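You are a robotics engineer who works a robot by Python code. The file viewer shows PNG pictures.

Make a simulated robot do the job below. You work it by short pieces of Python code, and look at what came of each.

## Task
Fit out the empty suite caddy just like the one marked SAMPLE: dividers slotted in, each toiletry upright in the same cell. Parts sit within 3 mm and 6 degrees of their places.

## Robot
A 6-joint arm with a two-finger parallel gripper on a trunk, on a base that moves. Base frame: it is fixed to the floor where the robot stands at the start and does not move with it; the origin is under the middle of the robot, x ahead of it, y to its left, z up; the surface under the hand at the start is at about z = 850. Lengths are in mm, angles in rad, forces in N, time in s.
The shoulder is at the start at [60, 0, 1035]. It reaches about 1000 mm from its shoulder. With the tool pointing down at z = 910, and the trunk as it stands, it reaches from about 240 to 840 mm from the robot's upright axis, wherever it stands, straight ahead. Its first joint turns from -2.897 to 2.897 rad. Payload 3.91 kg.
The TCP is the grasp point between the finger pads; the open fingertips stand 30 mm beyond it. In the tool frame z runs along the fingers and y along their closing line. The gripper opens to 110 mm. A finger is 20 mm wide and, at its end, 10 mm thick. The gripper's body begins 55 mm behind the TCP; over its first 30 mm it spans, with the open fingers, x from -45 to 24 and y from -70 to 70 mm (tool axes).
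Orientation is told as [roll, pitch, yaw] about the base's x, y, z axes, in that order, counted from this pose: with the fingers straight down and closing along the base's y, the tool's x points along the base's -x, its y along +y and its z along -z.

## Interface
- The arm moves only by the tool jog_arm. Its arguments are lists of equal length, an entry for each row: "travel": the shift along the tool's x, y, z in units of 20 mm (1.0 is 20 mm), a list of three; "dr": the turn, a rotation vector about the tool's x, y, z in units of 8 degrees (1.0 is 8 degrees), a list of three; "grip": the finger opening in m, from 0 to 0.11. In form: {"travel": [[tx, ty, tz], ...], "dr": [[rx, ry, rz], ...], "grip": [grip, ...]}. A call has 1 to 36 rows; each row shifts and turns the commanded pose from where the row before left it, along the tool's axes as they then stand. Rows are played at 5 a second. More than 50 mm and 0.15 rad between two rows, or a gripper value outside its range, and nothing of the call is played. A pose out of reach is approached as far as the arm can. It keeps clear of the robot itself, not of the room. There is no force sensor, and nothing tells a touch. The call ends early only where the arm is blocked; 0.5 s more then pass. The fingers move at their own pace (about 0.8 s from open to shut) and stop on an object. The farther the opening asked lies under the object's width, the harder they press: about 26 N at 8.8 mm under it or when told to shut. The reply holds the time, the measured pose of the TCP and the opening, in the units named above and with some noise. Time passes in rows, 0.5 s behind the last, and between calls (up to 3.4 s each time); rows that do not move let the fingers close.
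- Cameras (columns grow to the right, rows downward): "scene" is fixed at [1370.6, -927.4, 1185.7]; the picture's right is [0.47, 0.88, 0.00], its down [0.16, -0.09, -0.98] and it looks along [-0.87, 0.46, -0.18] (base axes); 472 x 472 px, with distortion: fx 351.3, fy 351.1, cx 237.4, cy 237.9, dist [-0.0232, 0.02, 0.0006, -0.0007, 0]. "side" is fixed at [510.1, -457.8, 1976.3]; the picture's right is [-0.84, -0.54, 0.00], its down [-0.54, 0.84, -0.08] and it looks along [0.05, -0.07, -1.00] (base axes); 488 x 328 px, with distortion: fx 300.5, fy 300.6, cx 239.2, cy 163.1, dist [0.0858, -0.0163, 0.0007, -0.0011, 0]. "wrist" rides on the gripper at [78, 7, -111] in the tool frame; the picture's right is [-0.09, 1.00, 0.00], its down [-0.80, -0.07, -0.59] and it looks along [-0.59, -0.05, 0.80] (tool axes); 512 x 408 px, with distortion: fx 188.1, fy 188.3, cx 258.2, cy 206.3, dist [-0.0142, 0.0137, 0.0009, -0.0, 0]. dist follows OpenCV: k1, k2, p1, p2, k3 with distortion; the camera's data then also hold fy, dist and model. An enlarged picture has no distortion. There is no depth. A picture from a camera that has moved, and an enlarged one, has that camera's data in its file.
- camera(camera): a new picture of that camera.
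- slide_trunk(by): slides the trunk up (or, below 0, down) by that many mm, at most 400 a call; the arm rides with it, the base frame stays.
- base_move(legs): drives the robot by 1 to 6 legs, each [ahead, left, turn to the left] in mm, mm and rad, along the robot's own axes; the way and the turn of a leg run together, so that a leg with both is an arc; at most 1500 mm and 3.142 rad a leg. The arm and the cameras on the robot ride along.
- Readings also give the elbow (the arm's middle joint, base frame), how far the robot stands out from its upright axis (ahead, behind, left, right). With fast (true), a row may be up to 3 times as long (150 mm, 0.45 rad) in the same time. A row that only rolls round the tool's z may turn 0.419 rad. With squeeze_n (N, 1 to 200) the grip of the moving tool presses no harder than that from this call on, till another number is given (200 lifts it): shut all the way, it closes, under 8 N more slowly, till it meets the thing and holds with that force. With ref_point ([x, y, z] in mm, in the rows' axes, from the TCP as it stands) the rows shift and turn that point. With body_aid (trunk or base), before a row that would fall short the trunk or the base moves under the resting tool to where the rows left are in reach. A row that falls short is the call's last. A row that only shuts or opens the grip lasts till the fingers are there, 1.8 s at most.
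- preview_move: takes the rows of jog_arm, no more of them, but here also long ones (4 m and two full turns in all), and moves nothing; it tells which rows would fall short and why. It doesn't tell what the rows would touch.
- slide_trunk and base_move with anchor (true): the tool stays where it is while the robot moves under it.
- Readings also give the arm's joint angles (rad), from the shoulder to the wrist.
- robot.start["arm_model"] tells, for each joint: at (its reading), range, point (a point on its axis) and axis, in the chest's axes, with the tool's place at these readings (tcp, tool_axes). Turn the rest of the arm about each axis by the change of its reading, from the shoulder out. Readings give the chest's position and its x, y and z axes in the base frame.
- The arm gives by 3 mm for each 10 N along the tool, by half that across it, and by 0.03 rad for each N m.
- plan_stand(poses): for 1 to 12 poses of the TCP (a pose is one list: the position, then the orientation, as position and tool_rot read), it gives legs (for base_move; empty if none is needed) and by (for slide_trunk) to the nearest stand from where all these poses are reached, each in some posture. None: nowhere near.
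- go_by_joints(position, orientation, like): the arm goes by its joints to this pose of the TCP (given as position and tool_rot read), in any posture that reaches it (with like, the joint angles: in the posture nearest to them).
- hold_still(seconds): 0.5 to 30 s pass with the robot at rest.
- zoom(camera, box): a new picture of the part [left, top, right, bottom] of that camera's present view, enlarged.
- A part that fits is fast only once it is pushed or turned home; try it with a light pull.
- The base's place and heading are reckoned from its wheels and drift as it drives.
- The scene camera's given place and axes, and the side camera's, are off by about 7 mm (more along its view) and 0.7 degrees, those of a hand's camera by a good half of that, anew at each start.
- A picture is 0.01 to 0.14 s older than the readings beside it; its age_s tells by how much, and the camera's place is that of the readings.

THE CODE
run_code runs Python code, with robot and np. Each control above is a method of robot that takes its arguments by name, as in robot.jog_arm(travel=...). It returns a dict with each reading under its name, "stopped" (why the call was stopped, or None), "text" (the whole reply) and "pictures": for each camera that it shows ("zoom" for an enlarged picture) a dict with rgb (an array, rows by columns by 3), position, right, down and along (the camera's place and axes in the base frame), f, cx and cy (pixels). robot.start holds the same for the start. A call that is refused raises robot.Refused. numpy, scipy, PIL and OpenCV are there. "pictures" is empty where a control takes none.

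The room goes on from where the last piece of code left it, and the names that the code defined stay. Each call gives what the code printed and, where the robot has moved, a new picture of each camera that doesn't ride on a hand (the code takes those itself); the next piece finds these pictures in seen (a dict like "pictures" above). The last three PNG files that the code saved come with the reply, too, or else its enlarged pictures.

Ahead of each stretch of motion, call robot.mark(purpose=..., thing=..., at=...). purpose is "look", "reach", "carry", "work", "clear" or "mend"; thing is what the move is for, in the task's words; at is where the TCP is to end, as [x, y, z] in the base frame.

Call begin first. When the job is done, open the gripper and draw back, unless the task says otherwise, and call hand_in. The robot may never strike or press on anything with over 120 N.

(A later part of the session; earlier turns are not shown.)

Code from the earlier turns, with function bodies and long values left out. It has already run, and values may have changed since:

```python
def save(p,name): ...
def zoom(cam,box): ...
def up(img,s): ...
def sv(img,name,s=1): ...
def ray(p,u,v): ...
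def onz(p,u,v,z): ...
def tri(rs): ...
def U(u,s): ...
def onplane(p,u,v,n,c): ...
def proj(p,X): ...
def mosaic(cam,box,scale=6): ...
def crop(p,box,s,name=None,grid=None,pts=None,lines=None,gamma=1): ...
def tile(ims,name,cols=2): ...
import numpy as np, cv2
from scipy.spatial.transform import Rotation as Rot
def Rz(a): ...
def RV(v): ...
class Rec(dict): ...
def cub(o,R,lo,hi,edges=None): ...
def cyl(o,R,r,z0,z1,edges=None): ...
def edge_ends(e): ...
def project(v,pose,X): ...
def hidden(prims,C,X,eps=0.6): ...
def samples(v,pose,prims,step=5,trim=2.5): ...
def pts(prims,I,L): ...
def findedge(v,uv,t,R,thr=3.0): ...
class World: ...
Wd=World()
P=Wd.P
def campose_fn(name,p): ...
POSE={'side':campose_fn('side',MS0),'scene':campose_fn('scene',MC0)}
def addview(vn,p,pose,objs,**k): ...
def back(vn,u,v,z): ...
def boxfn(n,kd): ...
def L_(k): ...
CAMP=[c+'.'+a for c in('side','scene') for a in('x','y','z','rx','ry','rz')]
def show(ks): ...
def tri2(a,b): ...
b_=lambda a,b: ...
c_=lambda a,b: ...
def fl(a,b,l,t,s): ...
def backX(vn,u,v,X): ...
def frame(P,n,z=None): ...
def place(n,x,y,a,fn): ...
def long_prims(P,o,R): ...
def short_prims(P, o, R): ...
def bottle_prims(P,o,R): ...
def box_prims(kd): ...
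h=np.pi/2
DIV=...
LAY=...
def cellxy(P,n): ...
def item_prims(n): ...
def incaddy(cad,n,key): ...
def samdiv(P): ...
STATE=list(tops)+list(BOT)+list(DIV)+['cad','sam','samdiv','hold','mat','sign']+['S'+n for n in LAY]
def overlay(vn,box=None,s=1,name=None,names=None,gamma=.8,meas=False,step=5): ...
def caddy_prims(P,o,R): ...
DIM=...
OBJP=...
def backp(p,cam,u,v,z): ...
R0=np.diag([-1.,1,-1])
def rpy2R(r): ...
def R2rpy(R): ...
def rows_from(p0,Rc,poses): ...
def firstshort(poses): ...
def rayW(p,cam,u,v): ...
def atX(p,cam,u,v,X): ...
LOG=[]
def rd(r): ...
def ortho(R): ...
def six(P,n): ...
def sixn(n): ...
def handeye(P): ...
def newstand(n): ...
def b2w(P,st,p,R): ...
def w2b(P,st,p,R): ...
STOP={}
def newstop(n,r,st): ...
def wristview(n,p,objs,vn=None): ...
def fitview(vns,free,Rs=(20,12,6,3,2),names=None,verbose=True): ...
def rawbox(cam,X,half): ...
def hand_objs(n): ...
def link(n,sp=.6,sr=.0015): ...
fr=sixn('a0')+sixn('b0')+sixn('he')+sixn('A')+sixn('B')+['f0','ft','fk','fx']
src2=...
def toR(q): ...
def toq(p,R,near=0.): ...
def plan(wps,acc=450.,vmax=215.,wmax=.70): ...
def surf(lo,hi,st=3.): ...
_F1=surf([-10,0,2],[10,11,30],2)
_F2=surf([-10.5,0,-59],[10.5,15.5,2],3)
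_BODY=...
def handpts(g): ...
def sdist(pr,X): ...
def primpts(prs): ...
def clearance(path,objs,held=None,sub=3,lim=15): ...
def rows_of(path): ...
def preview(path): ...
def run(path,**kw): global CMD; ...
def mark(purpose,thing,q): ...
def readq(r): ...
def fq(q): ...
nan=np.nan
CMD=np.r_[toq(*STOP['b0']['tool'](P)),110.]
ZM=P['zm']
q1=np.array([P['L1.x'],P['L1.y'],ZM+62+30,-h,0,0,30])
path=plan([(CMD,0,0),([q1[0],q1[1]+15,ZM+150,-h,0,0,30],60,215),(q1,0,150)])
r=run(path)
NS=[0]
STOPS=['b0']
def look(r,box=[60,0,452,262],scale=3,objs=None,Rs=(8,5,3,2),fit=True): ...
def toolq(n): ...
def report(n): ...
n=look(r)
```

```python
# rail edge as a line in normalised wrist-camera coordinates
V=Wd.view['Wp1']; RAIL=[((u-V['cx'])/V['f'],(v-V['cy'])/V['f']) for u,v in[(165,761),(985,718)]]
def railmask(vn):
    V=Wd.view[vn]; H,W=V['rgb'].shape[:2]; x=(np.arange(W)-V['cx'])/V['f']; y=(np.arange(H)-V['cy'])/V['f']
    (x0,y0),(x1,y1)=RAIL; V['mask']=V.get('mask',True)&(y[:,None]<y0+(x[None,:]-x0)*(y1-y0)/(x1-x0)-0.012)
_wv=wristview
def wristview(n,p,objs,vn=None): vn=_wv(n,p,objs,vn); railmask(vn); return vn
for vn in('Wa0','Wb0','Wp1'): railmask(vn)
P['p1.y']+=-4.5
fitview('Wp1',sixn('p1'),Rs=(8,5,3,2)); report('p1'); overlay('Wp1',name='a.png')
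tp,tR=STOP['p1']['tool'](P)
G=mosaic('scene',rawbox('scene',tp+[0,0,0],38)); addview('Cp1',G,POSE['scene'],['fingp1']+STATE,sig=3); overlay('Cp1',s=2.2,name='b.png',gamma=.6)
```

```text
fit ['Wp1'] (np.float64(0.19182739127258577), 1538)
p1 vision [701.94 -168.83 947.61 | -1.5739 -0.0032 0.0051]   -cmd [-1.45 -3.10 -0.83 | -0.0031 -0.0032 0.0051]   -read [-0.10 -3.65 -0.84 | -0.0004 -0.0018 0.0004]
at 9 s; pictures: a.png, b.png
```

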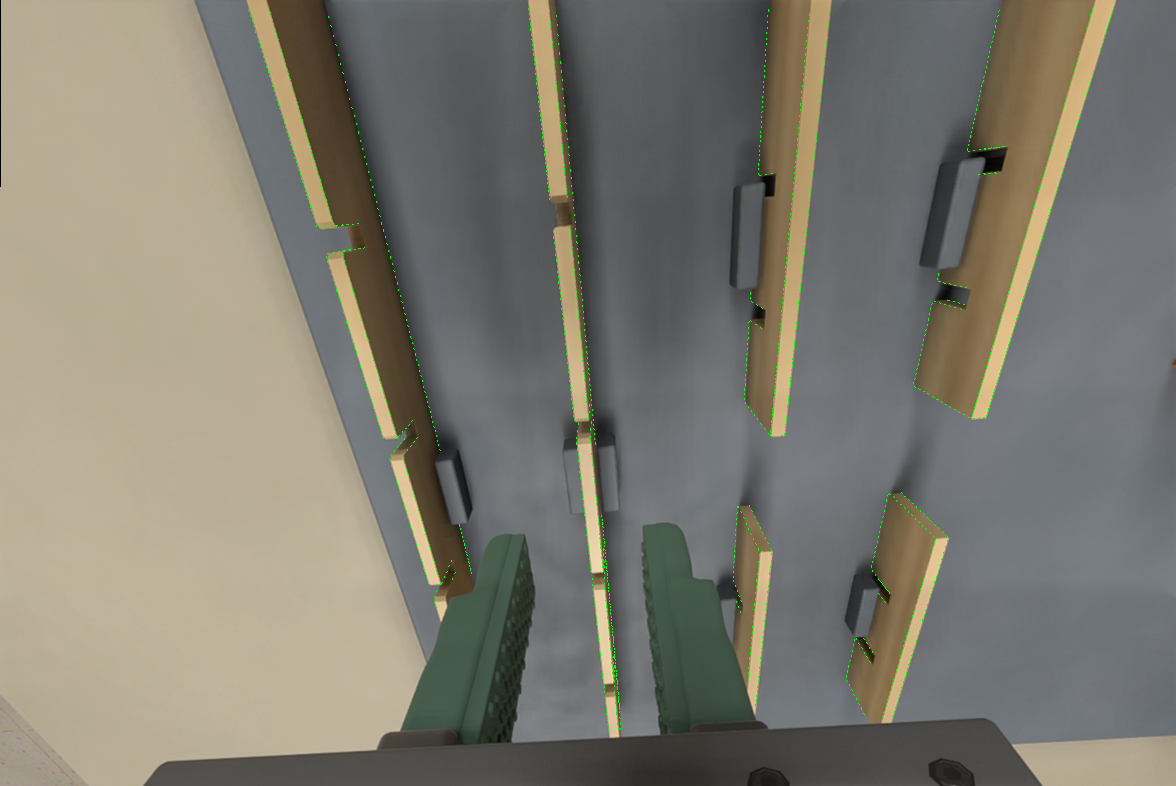

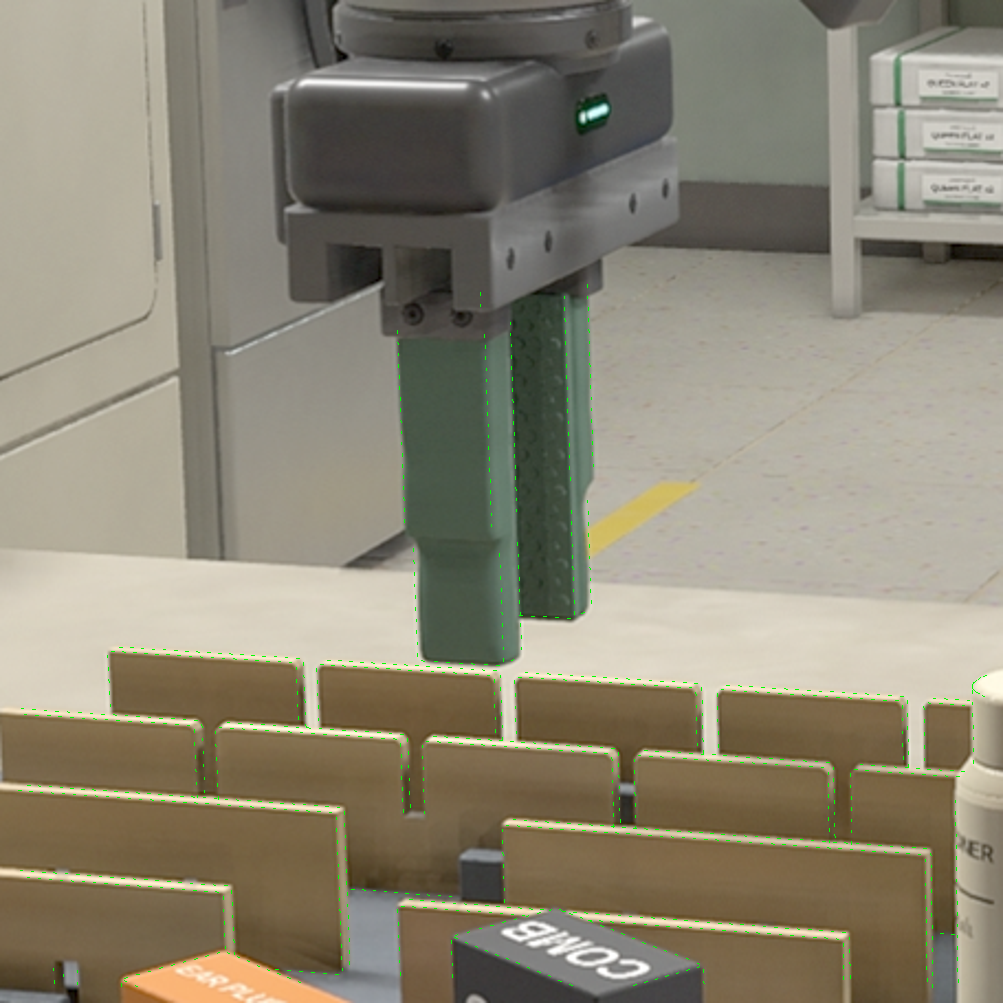

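```python
Wd.measure('Cp1',2.5,names=['fingp1'])
def BA(extra_free=[],sp=1.0,sr=.002,objs=True):
    stops=['a0']+STOPS
    fr=CAMP+DIM+(OBJP if objs else [])+sixn('he')+sixn('A')+sixn('B')+['scale','f0','ft','fk','fx']+[k for n in stops for k in sixn(n)]+list(extra_free)
    out=Wd.solve(fr,c=.6,it=3,extra=[link(n,sp,sr) for n in stops]); print('BA',out)
    show(sixn('he')); show(sixn('B')+['scale'])
BA()
for vn in('S0','C0','Wa0','Wb0','Wp1'): Wd.measure(vn,1.5)
BA(); show(CAMP); show(DIM); report('p1')
for n in list(DIV)+['cad']: print(n,round(P[n+'.x'],2),round(P[n+'.y'],2),np.degrees(P[n+'.a']).round(2),end=' | ')
for vn in Wd.view:
    r_=np.concatenate([Wd.res(k,P) for k in Wd.meas if k[0]==vn]); print(vn,len(r_),np.median(np.abs(r_)).round(3))
```

```text
BA (np.float64(0.26102255472406266), 17571)
he.x=1.77  he.y=3.40  he.z=5.23  he.rx=0.0075  he.ry=0.0027  he.rz=-0.0012
B.x=-1.44  B.y=-4.09  B.z=-1.80  B.rx=-0.0008  B.ry=0.0002  B.rz=-0.0090  scale=0.0048
BA (np.float64(0.2491926908587646), 17344)
he.x=1.74  he.y=3.42  he.z=5.16  he.rx=0.0075  he.ry=0.0026  he.rz=-0.0011
B.x=-1.51  B.y=-4.07  B.z=-1.82  B.rx=-0.0007  B.ry=0.0004  B.rz=-0.0089  scale=0.0048
side.x=1.32  side.y=1.69  side.z=1.22  side.rx=0.0006  side.ry=-0.0035  side.rz=0.0020  scene.x=-0.39  scene.y=-0.1752  scene.z=-1.73  scene.rx=-0.0045  scene.ry=0.0021  scene.rz=0.0023
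zm=856.92  sL=41.98  sW=21.72  sH=51.76  tL=41.94  tW=21.65  tH=73.91  cL=270.65  cW=110.63  cH=37.57  wall=7.97  lin=3.44  g1=-18.86  g2=11.45  gw=5.21  dT=3.98  dH=35.97  lL=254.32  pit=50.33  slw=4.97  hL=93.05  h1=-19.18  h2=10.84  bR=15.25  bH=97.86  cR=11.91  fz=6.34
p1 vision [702.64 -168.62 947.81 | -1.5725 -0.0013 0.0046]   -cmd [-0.76 -2.89 -0.63 | -0.0017 -0.0013 0.0046]   -read [0.16 -1.04 -0.10 | -0.0004 0.0003 0.0003]
L1 704.0 -165.36 90.15 | L2 648.71 -165.57 90.14 | s1 814.76 -230.49 90.19 | s2 759.47 -230.61 90.2 | s3 814.38 -99.73 90.2 | s4 759.11 -99.9 90.18 | cad 999.68 141.87 90.19 | S0 3999 0.226
C0 5241 0.303
Wa0 2561 0.236
Ca0 189 1.261
Wb0 3446 0.262
Cb0 219 1.044
Fa0 8 0.266
Wp1 1529 0.11
Cp1 152 0.282
at 9 s; pictures: none, as the robot has not moved
```

```python
ZM=P['zm']
def err(n): return toolq(n)-STOP[n]['cmd'][:6]
def hold(g,**kw):
    global CMD
    r=rd(robot.jog_arm(travel=[[0,0,0]],dr=[[0,0,0]],grip=[g/1000],**kw)); CMD[6]=g; return r
def with_grip(path,g): 
    q=path[-1].copy(); q[6]=g; return np.vstack([path,q])
E=err('p1')
tq=np.array([P['L1.x'],P['L1.y'],ZM+47,P['L1.a']-np.pi,0,0]); q2=np.r_[tq-E,16]
path=plan([(CMD,0,0),(np.r_[q2[:2],q2[2]+24,q2[3:6],20],10,100),(q2,0,80)])
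print(len(path),clearance(path+np.r_[E,0],STATE))
r=run(with_grip(path,0)); print(r['text'])
n=look(r,Rs=(10,6,3,2),objs=[o for o in STATE]); overlay('W'+n,name='a.png')
```

```text
5 {('hand', 'hold'): (5.5, 4.0), ('hand', 'L1'): (6.0, 4.0)}
t: 11.3
position: [421.0, -591.8, 905.8]
tool_rot: [0.0, 0.0, -2.285]
gripper_width: 2.9
joint angles: [0.468, 0.614, 0.0, 1.559, -0.002, 0.967, 1.119]
elbow: [373.9, -314.9, 1355.9]
joints allow a turn about the tool's z of: [1.745, -4.014]
trunk travel left (down, up): [-393.0, 147.0]
robot x, y, heading: [249.8, -88.9, -0.699]
stands out: [542.0, 280.0, 280.0, 321.0]
chest position: [249.6, -89.1, 977.3]
chest axes: [[0.7644, -0.6447, -0.001], [0.6447, 0.7644, 0.0008], [0.0002, -0.0013, 1.0]]
fit ['Wp2'] (np.float64(0.5863623753528877), 1358)
p2 vision [703.86 -163.96 906.33 | -1.5680 0.0096 0.0017]   -cmd [-0.90 -1.49 1.78 | -0.0015 0.0083 0.0063]   -read [0.17 1.24 2.34 | -0.0020 0.0093 0.0024]
at 11 s; pictures: scene, side, a.png
```

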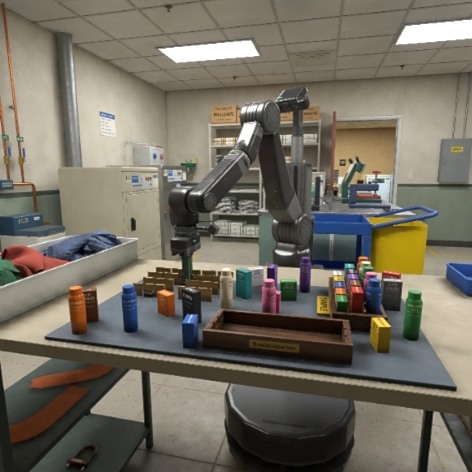

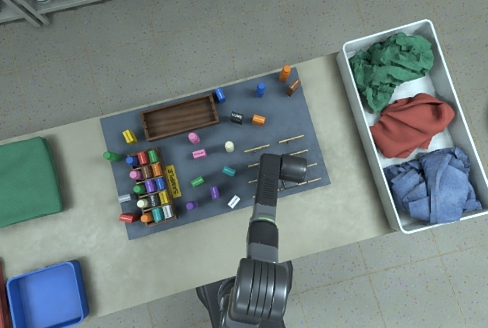

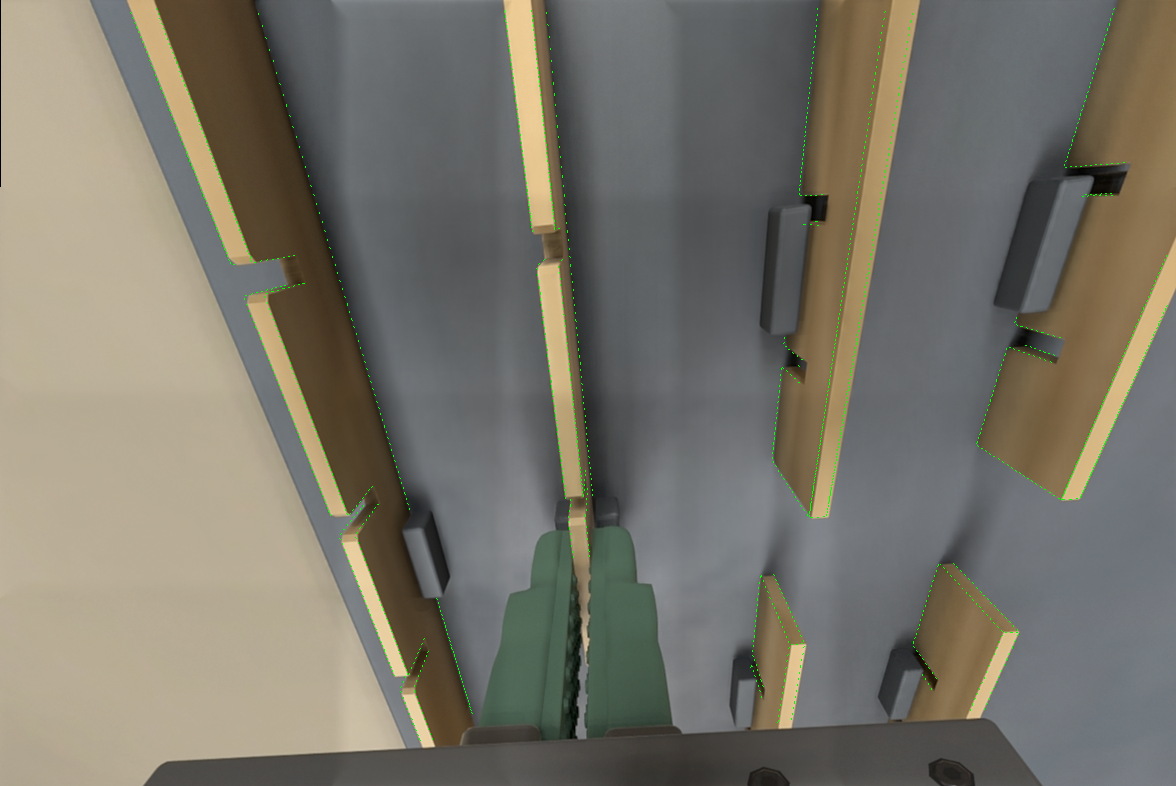

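```python
PRIMS={n:(long_prims if n[0]=='L' else short_prims) for n in DIV}; PRIMS.update({n:item_prims(n) for n in LAY})
HELD={}
def grab(name,n,tag=None,rel=None):
    """object pose in the tool frame, as free parameters"""
    tag=tag or 'H'+name; o,Q=STOP[n]['tool'](P); p,R=frame(P,name)
    t0,R0_=rel or (Q.T@(p-o),Q.T@R); c=np.array([0,0,20.])
    for a in 'xyz': Wd.par(tag+'.'+a,0,2); Wd.par(tag+'.r'+a,0,.03)
    def relf(P): t,M=six(P,tag); return c+M@(t0-c)+t,M@R0_
    HELD[tag]=dict(name=name,rel=relf); return tag
def heldpose(P,tag,n):
    o,Q=STOP[n]['tool'](P); t,R=HELD[tag]['rel'](P); return o+Q@t,Q@R
def heldobj(tag,n):
    k=tag+'@'+n; Wd.obj[k]=lambda P:PRIMS[HELD[tag]['name']](P,*heldpose(P,tag,n)); return k
def dropmeas(vn):
    for k in [k for k in Wd.meas if k[0]==vn]: del Wd.meas[k]
def relstr(tag):
    t,R=HELD[tag]['rel'](P); return 'in tool: t=%s  x-axis=%s z-axis=%s'%(t.round(2),np.round(R[:,0],4).tolist(),np.round(R[:,2],4).tolist())
STATE.remove('L1')
for k in sixn('p2'): P[k]=0
dropmeas('Wp2'); Wd.view['Wp2']['objs']=STATE+['occp2']
fitview('Wp2',sixn('p2'),Rs=(8,5,3,2)); report('p2')
tag=grab('L1','p2'); hk=heldobj(tag,'p2'); Wd.view['Wp2']['objs'].append(hk)
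tp,tR=STOP['p2']['tool'](P)
G=mosaic('scene',rawbox('scene',[[704,-300,860],[704,-35,930]],4)); addview('Cp2',G,POSE['scene'],STATE+[hk,'occp2'])
fitview(['Wp2','Cp2'],sixn(tag),Rs=(5,3,2),names=[hk]); show(sixn(tag)); print(relstr(tag))
overlay('Wp2',name='a.png'); overlay('Cp2',s=2,name='b.png')
```

```text
fit ['Wp2'] (np.float64(0.1335579490883487), 1208)
p2 vision [703.28 -163.94 905.97 | -1.5658 0.0000 -0.0005]   -cmd [-1.49 -1.47 1.42 | 0.0007 -0.0013 0.0041]   -read [-0.42 1.26 1.98 | 0.0002 -0.0003 0.0002]
fit ['Wp2', 'Cp2'] (np.float64(0.12292899428250628), 517)
HL1.x=-0.1579  HL1.y=-0.68  HL1.z=-0.1324  HL1.rx=0.0012  HL1.ry=0.0002  HL1.rz=0.0002
in tool: t=[-1.56  0.   48.92]  x-axis=[1.0, 0.0026, -0.0007] z-axis=[-0.0007, 0.0011, -1.0]
at 11 s; pictures: a.png, b.png
```

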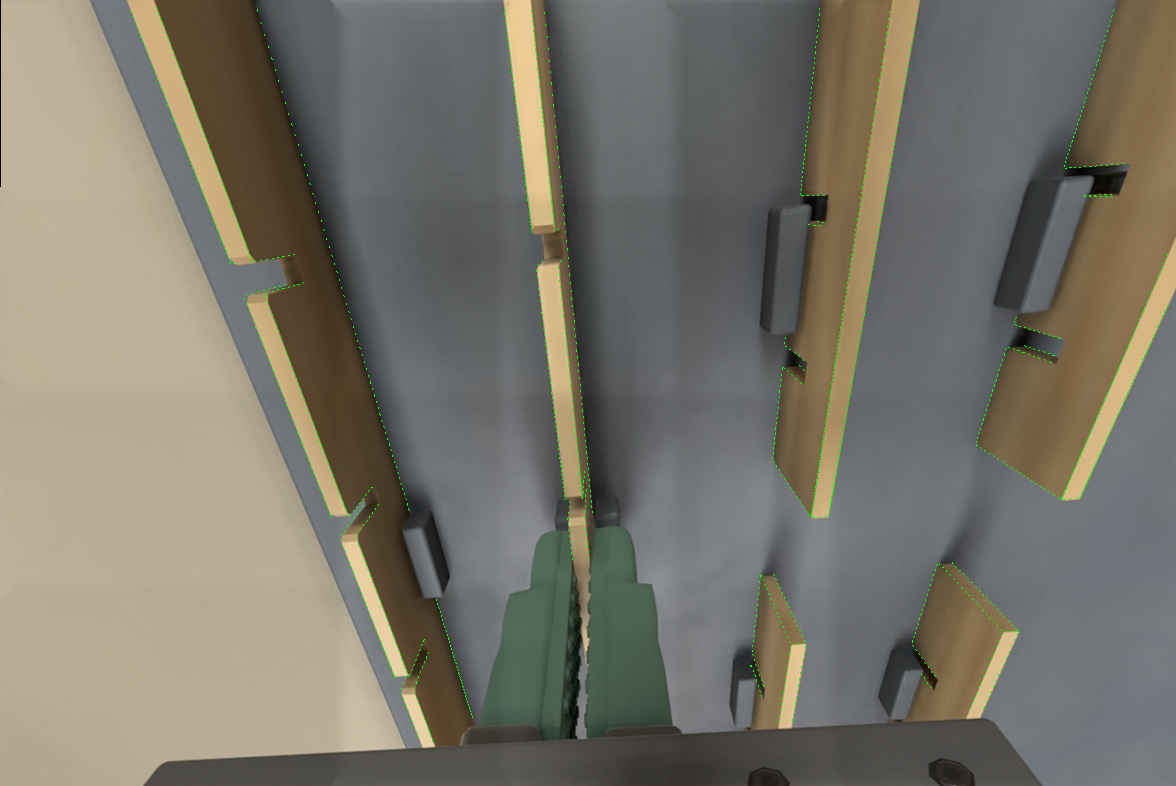

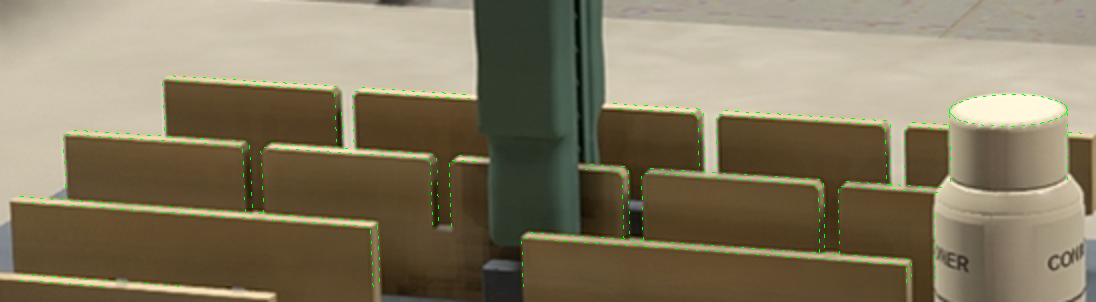

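```python
def cadpose(x,y,z,a=0):
    o,R=frame(P,'cad'); return o+R@np.array([x,y,z]),R@Rz(a)
def toolfor(tag,pose,near):
    t,R=HELD[tag]['rel'](P); Q=pose[1]@R.T; return toq(pose[0]-Q@t,Q,near)
def heldpts(tag):
    t,R=HELD[tag]['rel'](P); return primpts(PRIMS[HELD[tag]['name']](P,t,R))
def up(q,dz,g=None):
    q=np.array(q,float).copy(); q[2]+=dz
    if len(q)==6: q=np.r_[q,0 if g is None else g]
    elif g is not None: q[6]=g
    return q
def via(x,y,z,q=None,g=nan): return np.r_[x,y,z,(q[3:6] if q is not None else [nan]*3),g]
E=err('p2'); tq=toolfor('HL1',cadpose(0,P['g1'],P['fz']),-h); print(fq(tq))
E0=np.r_[E[:3],E[3:]]
qh=up(tq-E0,40,0)
path=plan([(CMD,0,0),(up(CMD,25),10,90),(via(CMD[0]+10,CMD[1]+10,ZM+172,CMD,0),70,200),(via(qh[0]-5,qh[1],ZM+172,qh,0),55,215),(qh,0,120)])
print(len(path),clearance(path+np.r_[E,0],STATE,heldpts('HL1'),lim=20),preview(path))
```

```text
[1018.47 143.52 912.17 | -1.5649 -0.0011 -0.0007]
19 {('held', 'mat'): (0.1, 0.0), ('held', 'hold'): (0.4, 1.0), ('hand', 'hold'): (7.5, 0.0), ('held', 'cad'): (8.8, 18.0), ('hand', 'mat'): (19.0, 0.0)} every row is in reach
at 11 s; pictures: scene, side
```

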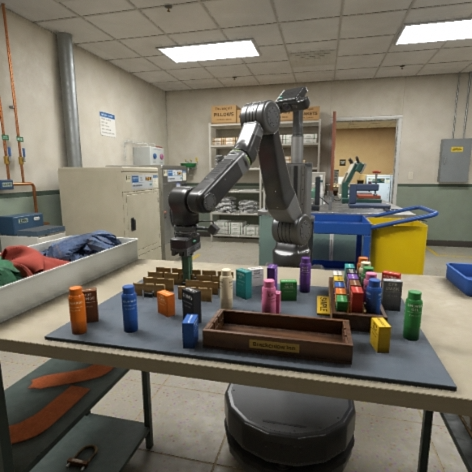

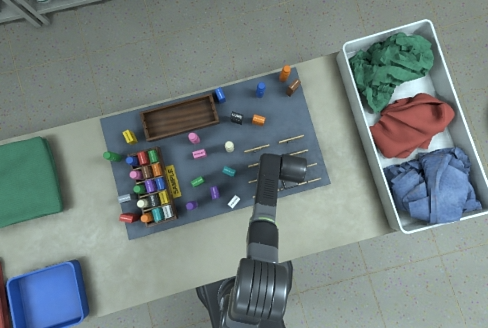

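```python
qh=up(tq-E,44,0)
path=plan([(CMD,0,0),(up(CMD,25),10,90),(via(CMD[0]+10,CMD[1]+10,ZM+172,CMD,0),70,200),(via(qh[0]-5,qh[1],ZM+172,qh,0),55,215),(qh,0,120)])
mark('carry','long divider',tq)
r=run(path); print(r['text'])
def look2(r,tag,box=[60,0,452,262],Rs=(10,6,3,2),init=None,fixed=True,sp=None):
    n=look(r,box=box,fit=False); vn='W'+n; hk=heldobj(tag,n) if tag else None
    if hk: Wd.view[vn]['objs'].append(hk)
    if init is not None:
        for k,v in zip(sixn(n),init): P[k]=v
    # first with the readings as a prior, then by sight alone
    for R_ in Rs:
        Wd.measure(vn,R_,names=STATE)
        out=Wd.solve(sixn(n),[k for k in Wd.meas if k[0]==vn and k[1]!=hk],c=max(.5,R_/5),it=3,extra=[link(n,.3 if R_>4 else 3,.0003 if R_>4 else .005)])
    print('wrist fit',out); report(n); return n,hk
n,hk=look2(r,'HL1'); overlay('W'+n,name='a.png')
```

```text
t: 15.9
position: [858.0, -568.2, 956.0]
tool_rot: [-0.002, -0.002, -2.285]
gripper_width: 3.0
joint angles: [-0.127, 1.068, 0.0, 0.543, -0.002, 1.529, 1.712]
elbow: [589.9, -317.5, 1228.0]
joints allow a turn about the tool's z of: [1.222, -4.712]
trunk travel left (down, up): [-393.0, 147.0]
robot x, y, heading: [249.8, -88.9, -0.699]
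stands out: [832.0, 280.0, 280.0, 280.0]
chest position: [250.5, -90.3, 977.7]
chest axes: [[0.7644, -0.6447, -0.0021], [0.6447, 0.7644, -0.0002], [0.0017, -0.0012, 1.0]]
wrist fit (np.float64(0.5079955048383517), 807)
p3 vision [1018.53 142.47 956.22 | -1.5684 -0.0007 -0.0023]   -cmd [-1.43 -2.52 1.46 | -0.0028 -0.0008 0.0025]   -read [0.01 0.60 2.12 | -0.0024 -0.0030 0.0004]
at 16 s; pictures: scene, side, a.png
```

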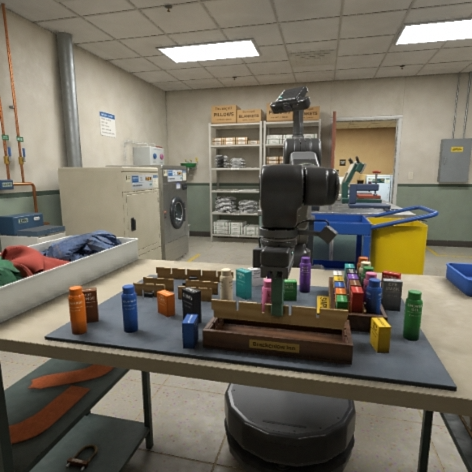

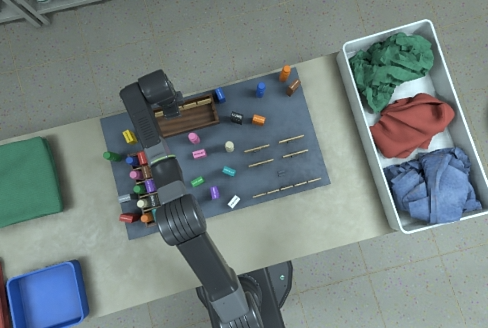

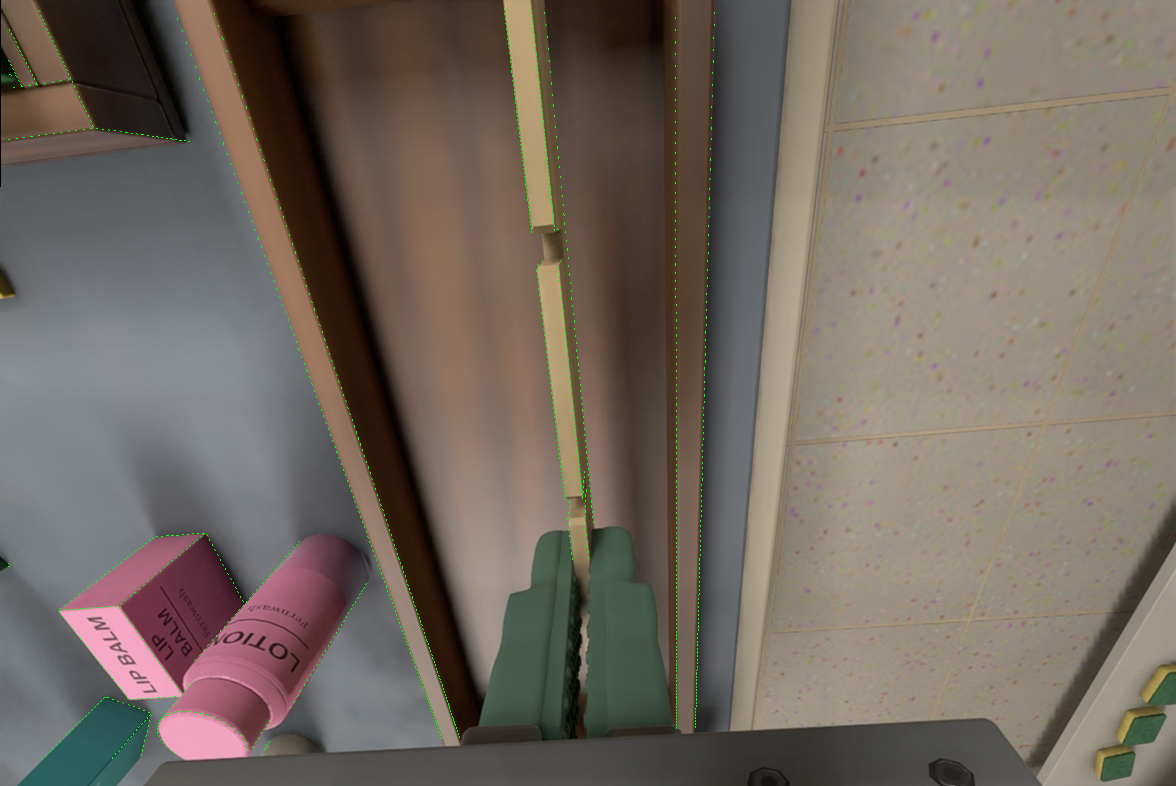

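```python
def cadcorners(z0=0,z1=95,xs=(-138,138)): return [cadpose(x,y,z)[0] for x in xs for y in(-56,56) for z in(z0,z1)]
def fixedviews(n,objs,xs=(-138,138),z1=95,side=True):
    G=mosaic('scene',rawbox('scene',cadcorners(0,z1,xs),3)); addview('C'+n,G,POSE['scene'],objs+['occ'+n,'arm'+n]); vs=['C'+n]
    if side:
        G=mosaic('side',rawbox('side',cadcorners(0,z1,xs),3)); addview('S'+n,G,POSE['side'],objs+['occ'+n,'arm'+n]); vs.append('S'+n)
    for vn in vs: Wd.view[vn]['mask']=cv2.erode((Wd.view[vn]['rgb'].sum(2)>0).astype(np.uint8),np.ones((15,15)))>0
    armobj(n); return vs
def seg(a,b,r):
    d=b-a; l=np.linalg.norm(d); z=d/l; x=np.cross(z,[.3,.2,1.]); x/=np.linalg.norm(x); return cyl(a,np.c_[x,np.cross(z,x),z],r,0,l,[])
def armobj(n):
    S=STOP[n]; o,Q=S['tool'](P); el=b2w(P,'B',np.array(S['r']['elbow']),np.eye(3))[0]; wr=o-205*Q[:,2]
    sh=np.array([302,100,977.]); d=el-sh; lat=np.cross([0,0,1.],d); lat/=np.linalg.norm(lat)
    pr=[cyl(o,Q,46,-250,-100,[]),cub(o,Q,[-26,-62,-112],[26,62,-58],[]),cub(o,Q,[30,-12,-150],[112,30,-92],[]),seg(wr-50*lat,wr+115*lat,50),seg(el,wr+65*lat,52),seg(el-70*lat,el+70*lat,62),seg(sh,el,62)]
    Wd.obj['arm'+n]=lambda P:pr
vs=fixedviews(n,STATE+[hk])
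def joint(n,tag,vs,Rs=(4,2.5,1.5),free=[],names=None):
    hk=tag+'@'+n; keys=lambda:[k for k in Wd.meas if k[0]=='W'+n or (k[0] in vs and (k[1]==hk or k[1] in (names or [])))]
    for R_ in Rs:
        Wd.measure('W'+n,R_)
        for vn in vs: Wd.measure(vn,R_,names=[hk]+(names or []))
        out=Wd.solve(sixn(n)+sixn(tag)+free,keys(),c=max(.5,R_/5),it=3,extra=[link(n,3,.004)])
    print('joint',out,{k[0]:(len(Wd.meas[k][0]),np.median(np.abs(Wd.res(k,P))).round(2)) for k in keys() if k[1]==hk}); report(n); print(relstr(tag))
def incad(p,R):
    o,Q=frame(P,'cad'); return Q.T@(p-o),Q.T@R
def offs(tag,n,target):
    p,R=incad(*heldpose(P,tag,n)); p0_,R0_=incad(*target); print('off (caddy axes): dp',(p-p0_).round(2),' drot',np.round(Rot.from_matrix(R@R0_.T).as_rotvec(),4).tolist())
TG=cadpose(0,P['g1'],P['fz'])
joint(n,'HL1',vs); offs('HL1',n,TG)
overlay('C'+n,s=1.6,name='a.png',gamma=.6); overlay('S'+n,s=2.6,name='b.png'); overlay('W'+n,name='c.png')
```

```text
joint (np.float64(0.2263030293290997), 1715) {'Wp3': (301, np.float64(0.15)), 'Cp3': (591, np.float64(0.19)), 'Sp3': (115, np.float64(0.16))}
p3 vision [1018.64 142.57 956.11 | -1.5679 0.0002 -0.0022]   -cmd [-1.32 -2.42 1.35 | -0.0023 0.0001 0.0026]   -read [0.12 0.70 2.01 | -0.0018 -0.0022 0.0005]
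in tool: t=[-1.52  0.13 48.76]  x-axis=[1.0, 0.0009, -0.0013] z-axis=[-0.0013, 0.0015, -1.0]
off (caddy axes): dp [-0.99 -0.22 44.09]  drot [0.0018, 0.0009, -0.0013]
at 16 s; pictures: a.png, b.png, c.png
```

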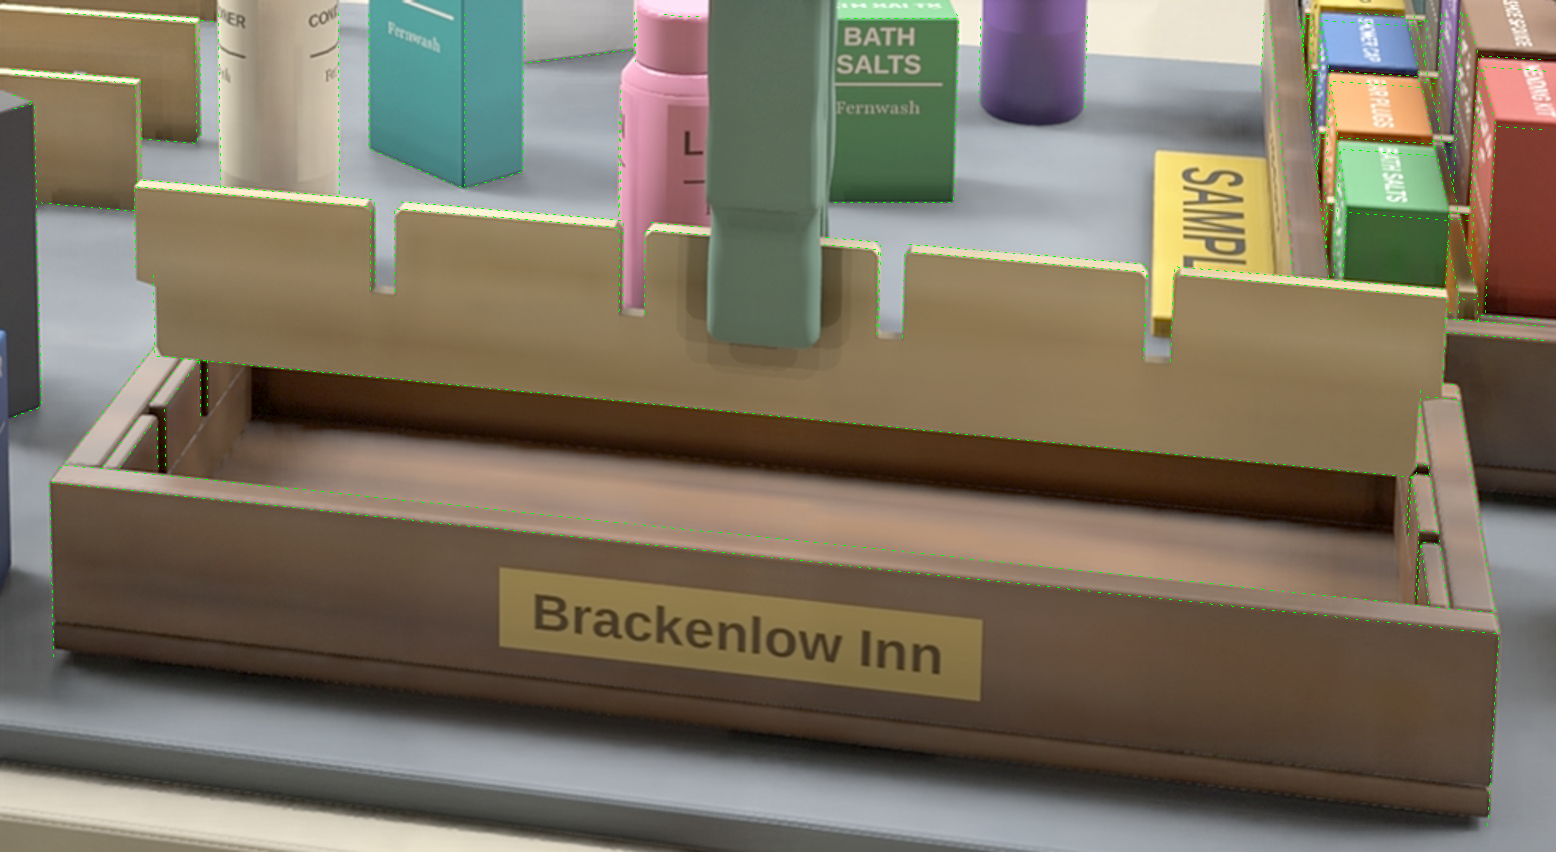

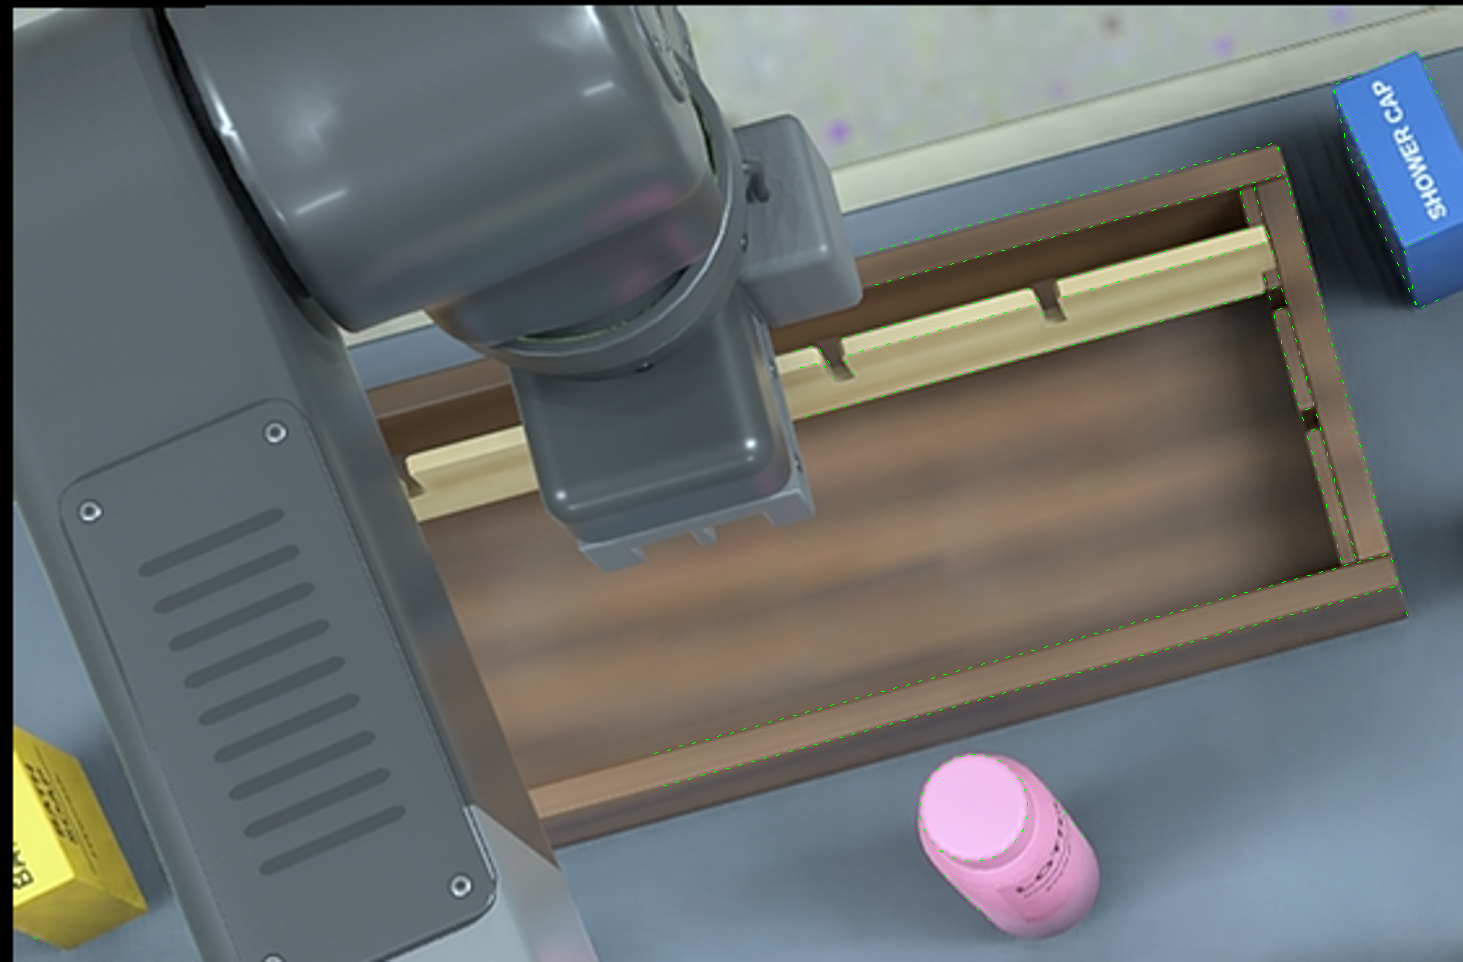

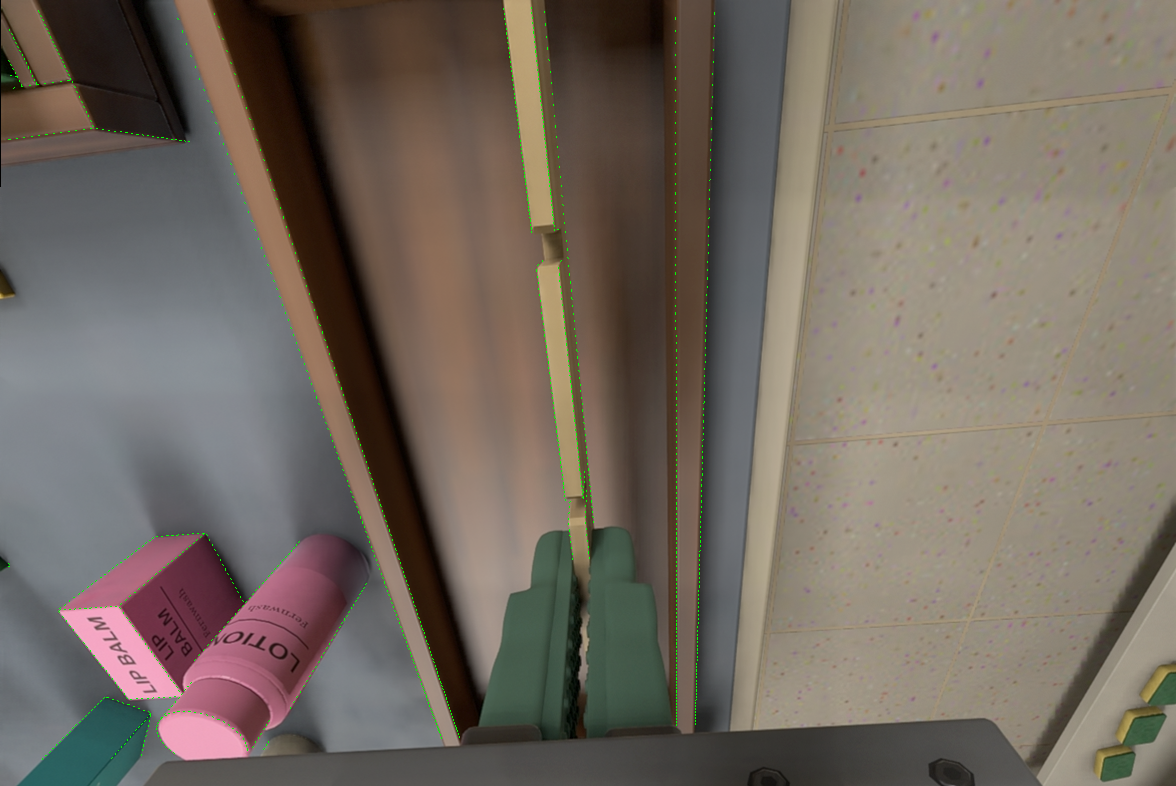

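```python
def goal(tag,n,target,dz,g=0):
    return up(toolfor(tag,target,CMD[3])-err(n),dz,g)
qa_=goal('HL1',n,TG,36); qb_=goal('HL1',n,TG,16.5)
path=plan([(CMD,0,0),(qa_,2,30),(qb_,0,35)]); print(len(path))
r=run(path); print(r['text'])
def check(r,tag,target,side=True,xs=(-138,138),z1=80,init=None,box=[40,0,400,255],free=[],names=None):
    n,hk=look2(r,tag,box=box,init=init); vs=fixedviews(n,STATE+[hk],xs,z1,side); joint(n,tag,vs,free=free,names=names); offs(tag,n,target); return n
def prev(n):
    # vision minus reading at an earlier stop, as a first guess
    S=STOP[n]; p,R=b2w(P,'B',S['pb'],S['Rb']); o,Q=S['tool'](P); return np.r_[o-p,Rot.from_matrix(Q@R.T).as_rotvec()]
n=check(r,'HL1',TG,init=prev(n))
overlay('C'+n,s=1.6,name='a.png',gamma=.6); overlay('S'+n,s=2.6,name='b.png')
```

```text
6
t: 17.1
position: [859.5, -566.4, 930.6]
tool_rot: [-0.002, -0.002, -2.285]
gripper_width: 3.0
joint angles: [-0.131, 1.086, 0.0, 0.583, -0.002, 1.471, 1.716]
elbow: [596.4, -317.5, 1220.6]
joints allow a turn about the tool's z of: [1.222, -4.712]
trunk travel left (down, up): [-393.0, 147.0]
robot x, y, heading: [249.8, -88.9, -0.699]
stands out: [832.0, 280.0, 280.0, 280.0]
chest position: [250.6, -90.3, 977.7]
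chest axes: [[0.7644, -0.6447, -0.0022], [0.6447, 0.7644, -0.0002], [0.0018, -0.0012, 1.0]]
wrist fit (np.float64(0.715228240555285), 650)
p4 vision [1018.26 144.61 930.50 | -1.5661 -0.0003 -0.0025]   -cmd [-1.39 -1.32 3.34 | -0.0017 0.0013 0.0013]   -read [-0.20 0.41 1.93 | -0.0000 -0.0026 0.0002]
joint (np.float64(0.22225187689220974), 1536) {'Wp4': (299, np.float64(0.09)), 'Cp4': (566, np.float64(0.23)), 'Sp4': (107, np.float64(0.07))}
p4 vision [1018.24 144.44 930.57 | -1.5671 -0.0006 -0.0017]   -cmd [-1.41 -1.50 3.41 | -0.0027 0.0010 0.0021]   -read [-0.21 0.23 2.00 | -0.0010 -0.0029 0.0010]
in tool: t=[-1.56  0.01 48.95]  x-axis=[1.0, 0.0038, -0.0016] z-axis=[-0.0016, 0.0017, -1.0]
off (caddy axes): dp [ 0.86  0.25 18.37]  drot [0.0012, 0.0001, -0.0034]
at 17 s; pictures: scene, side, a.png, b.png
```

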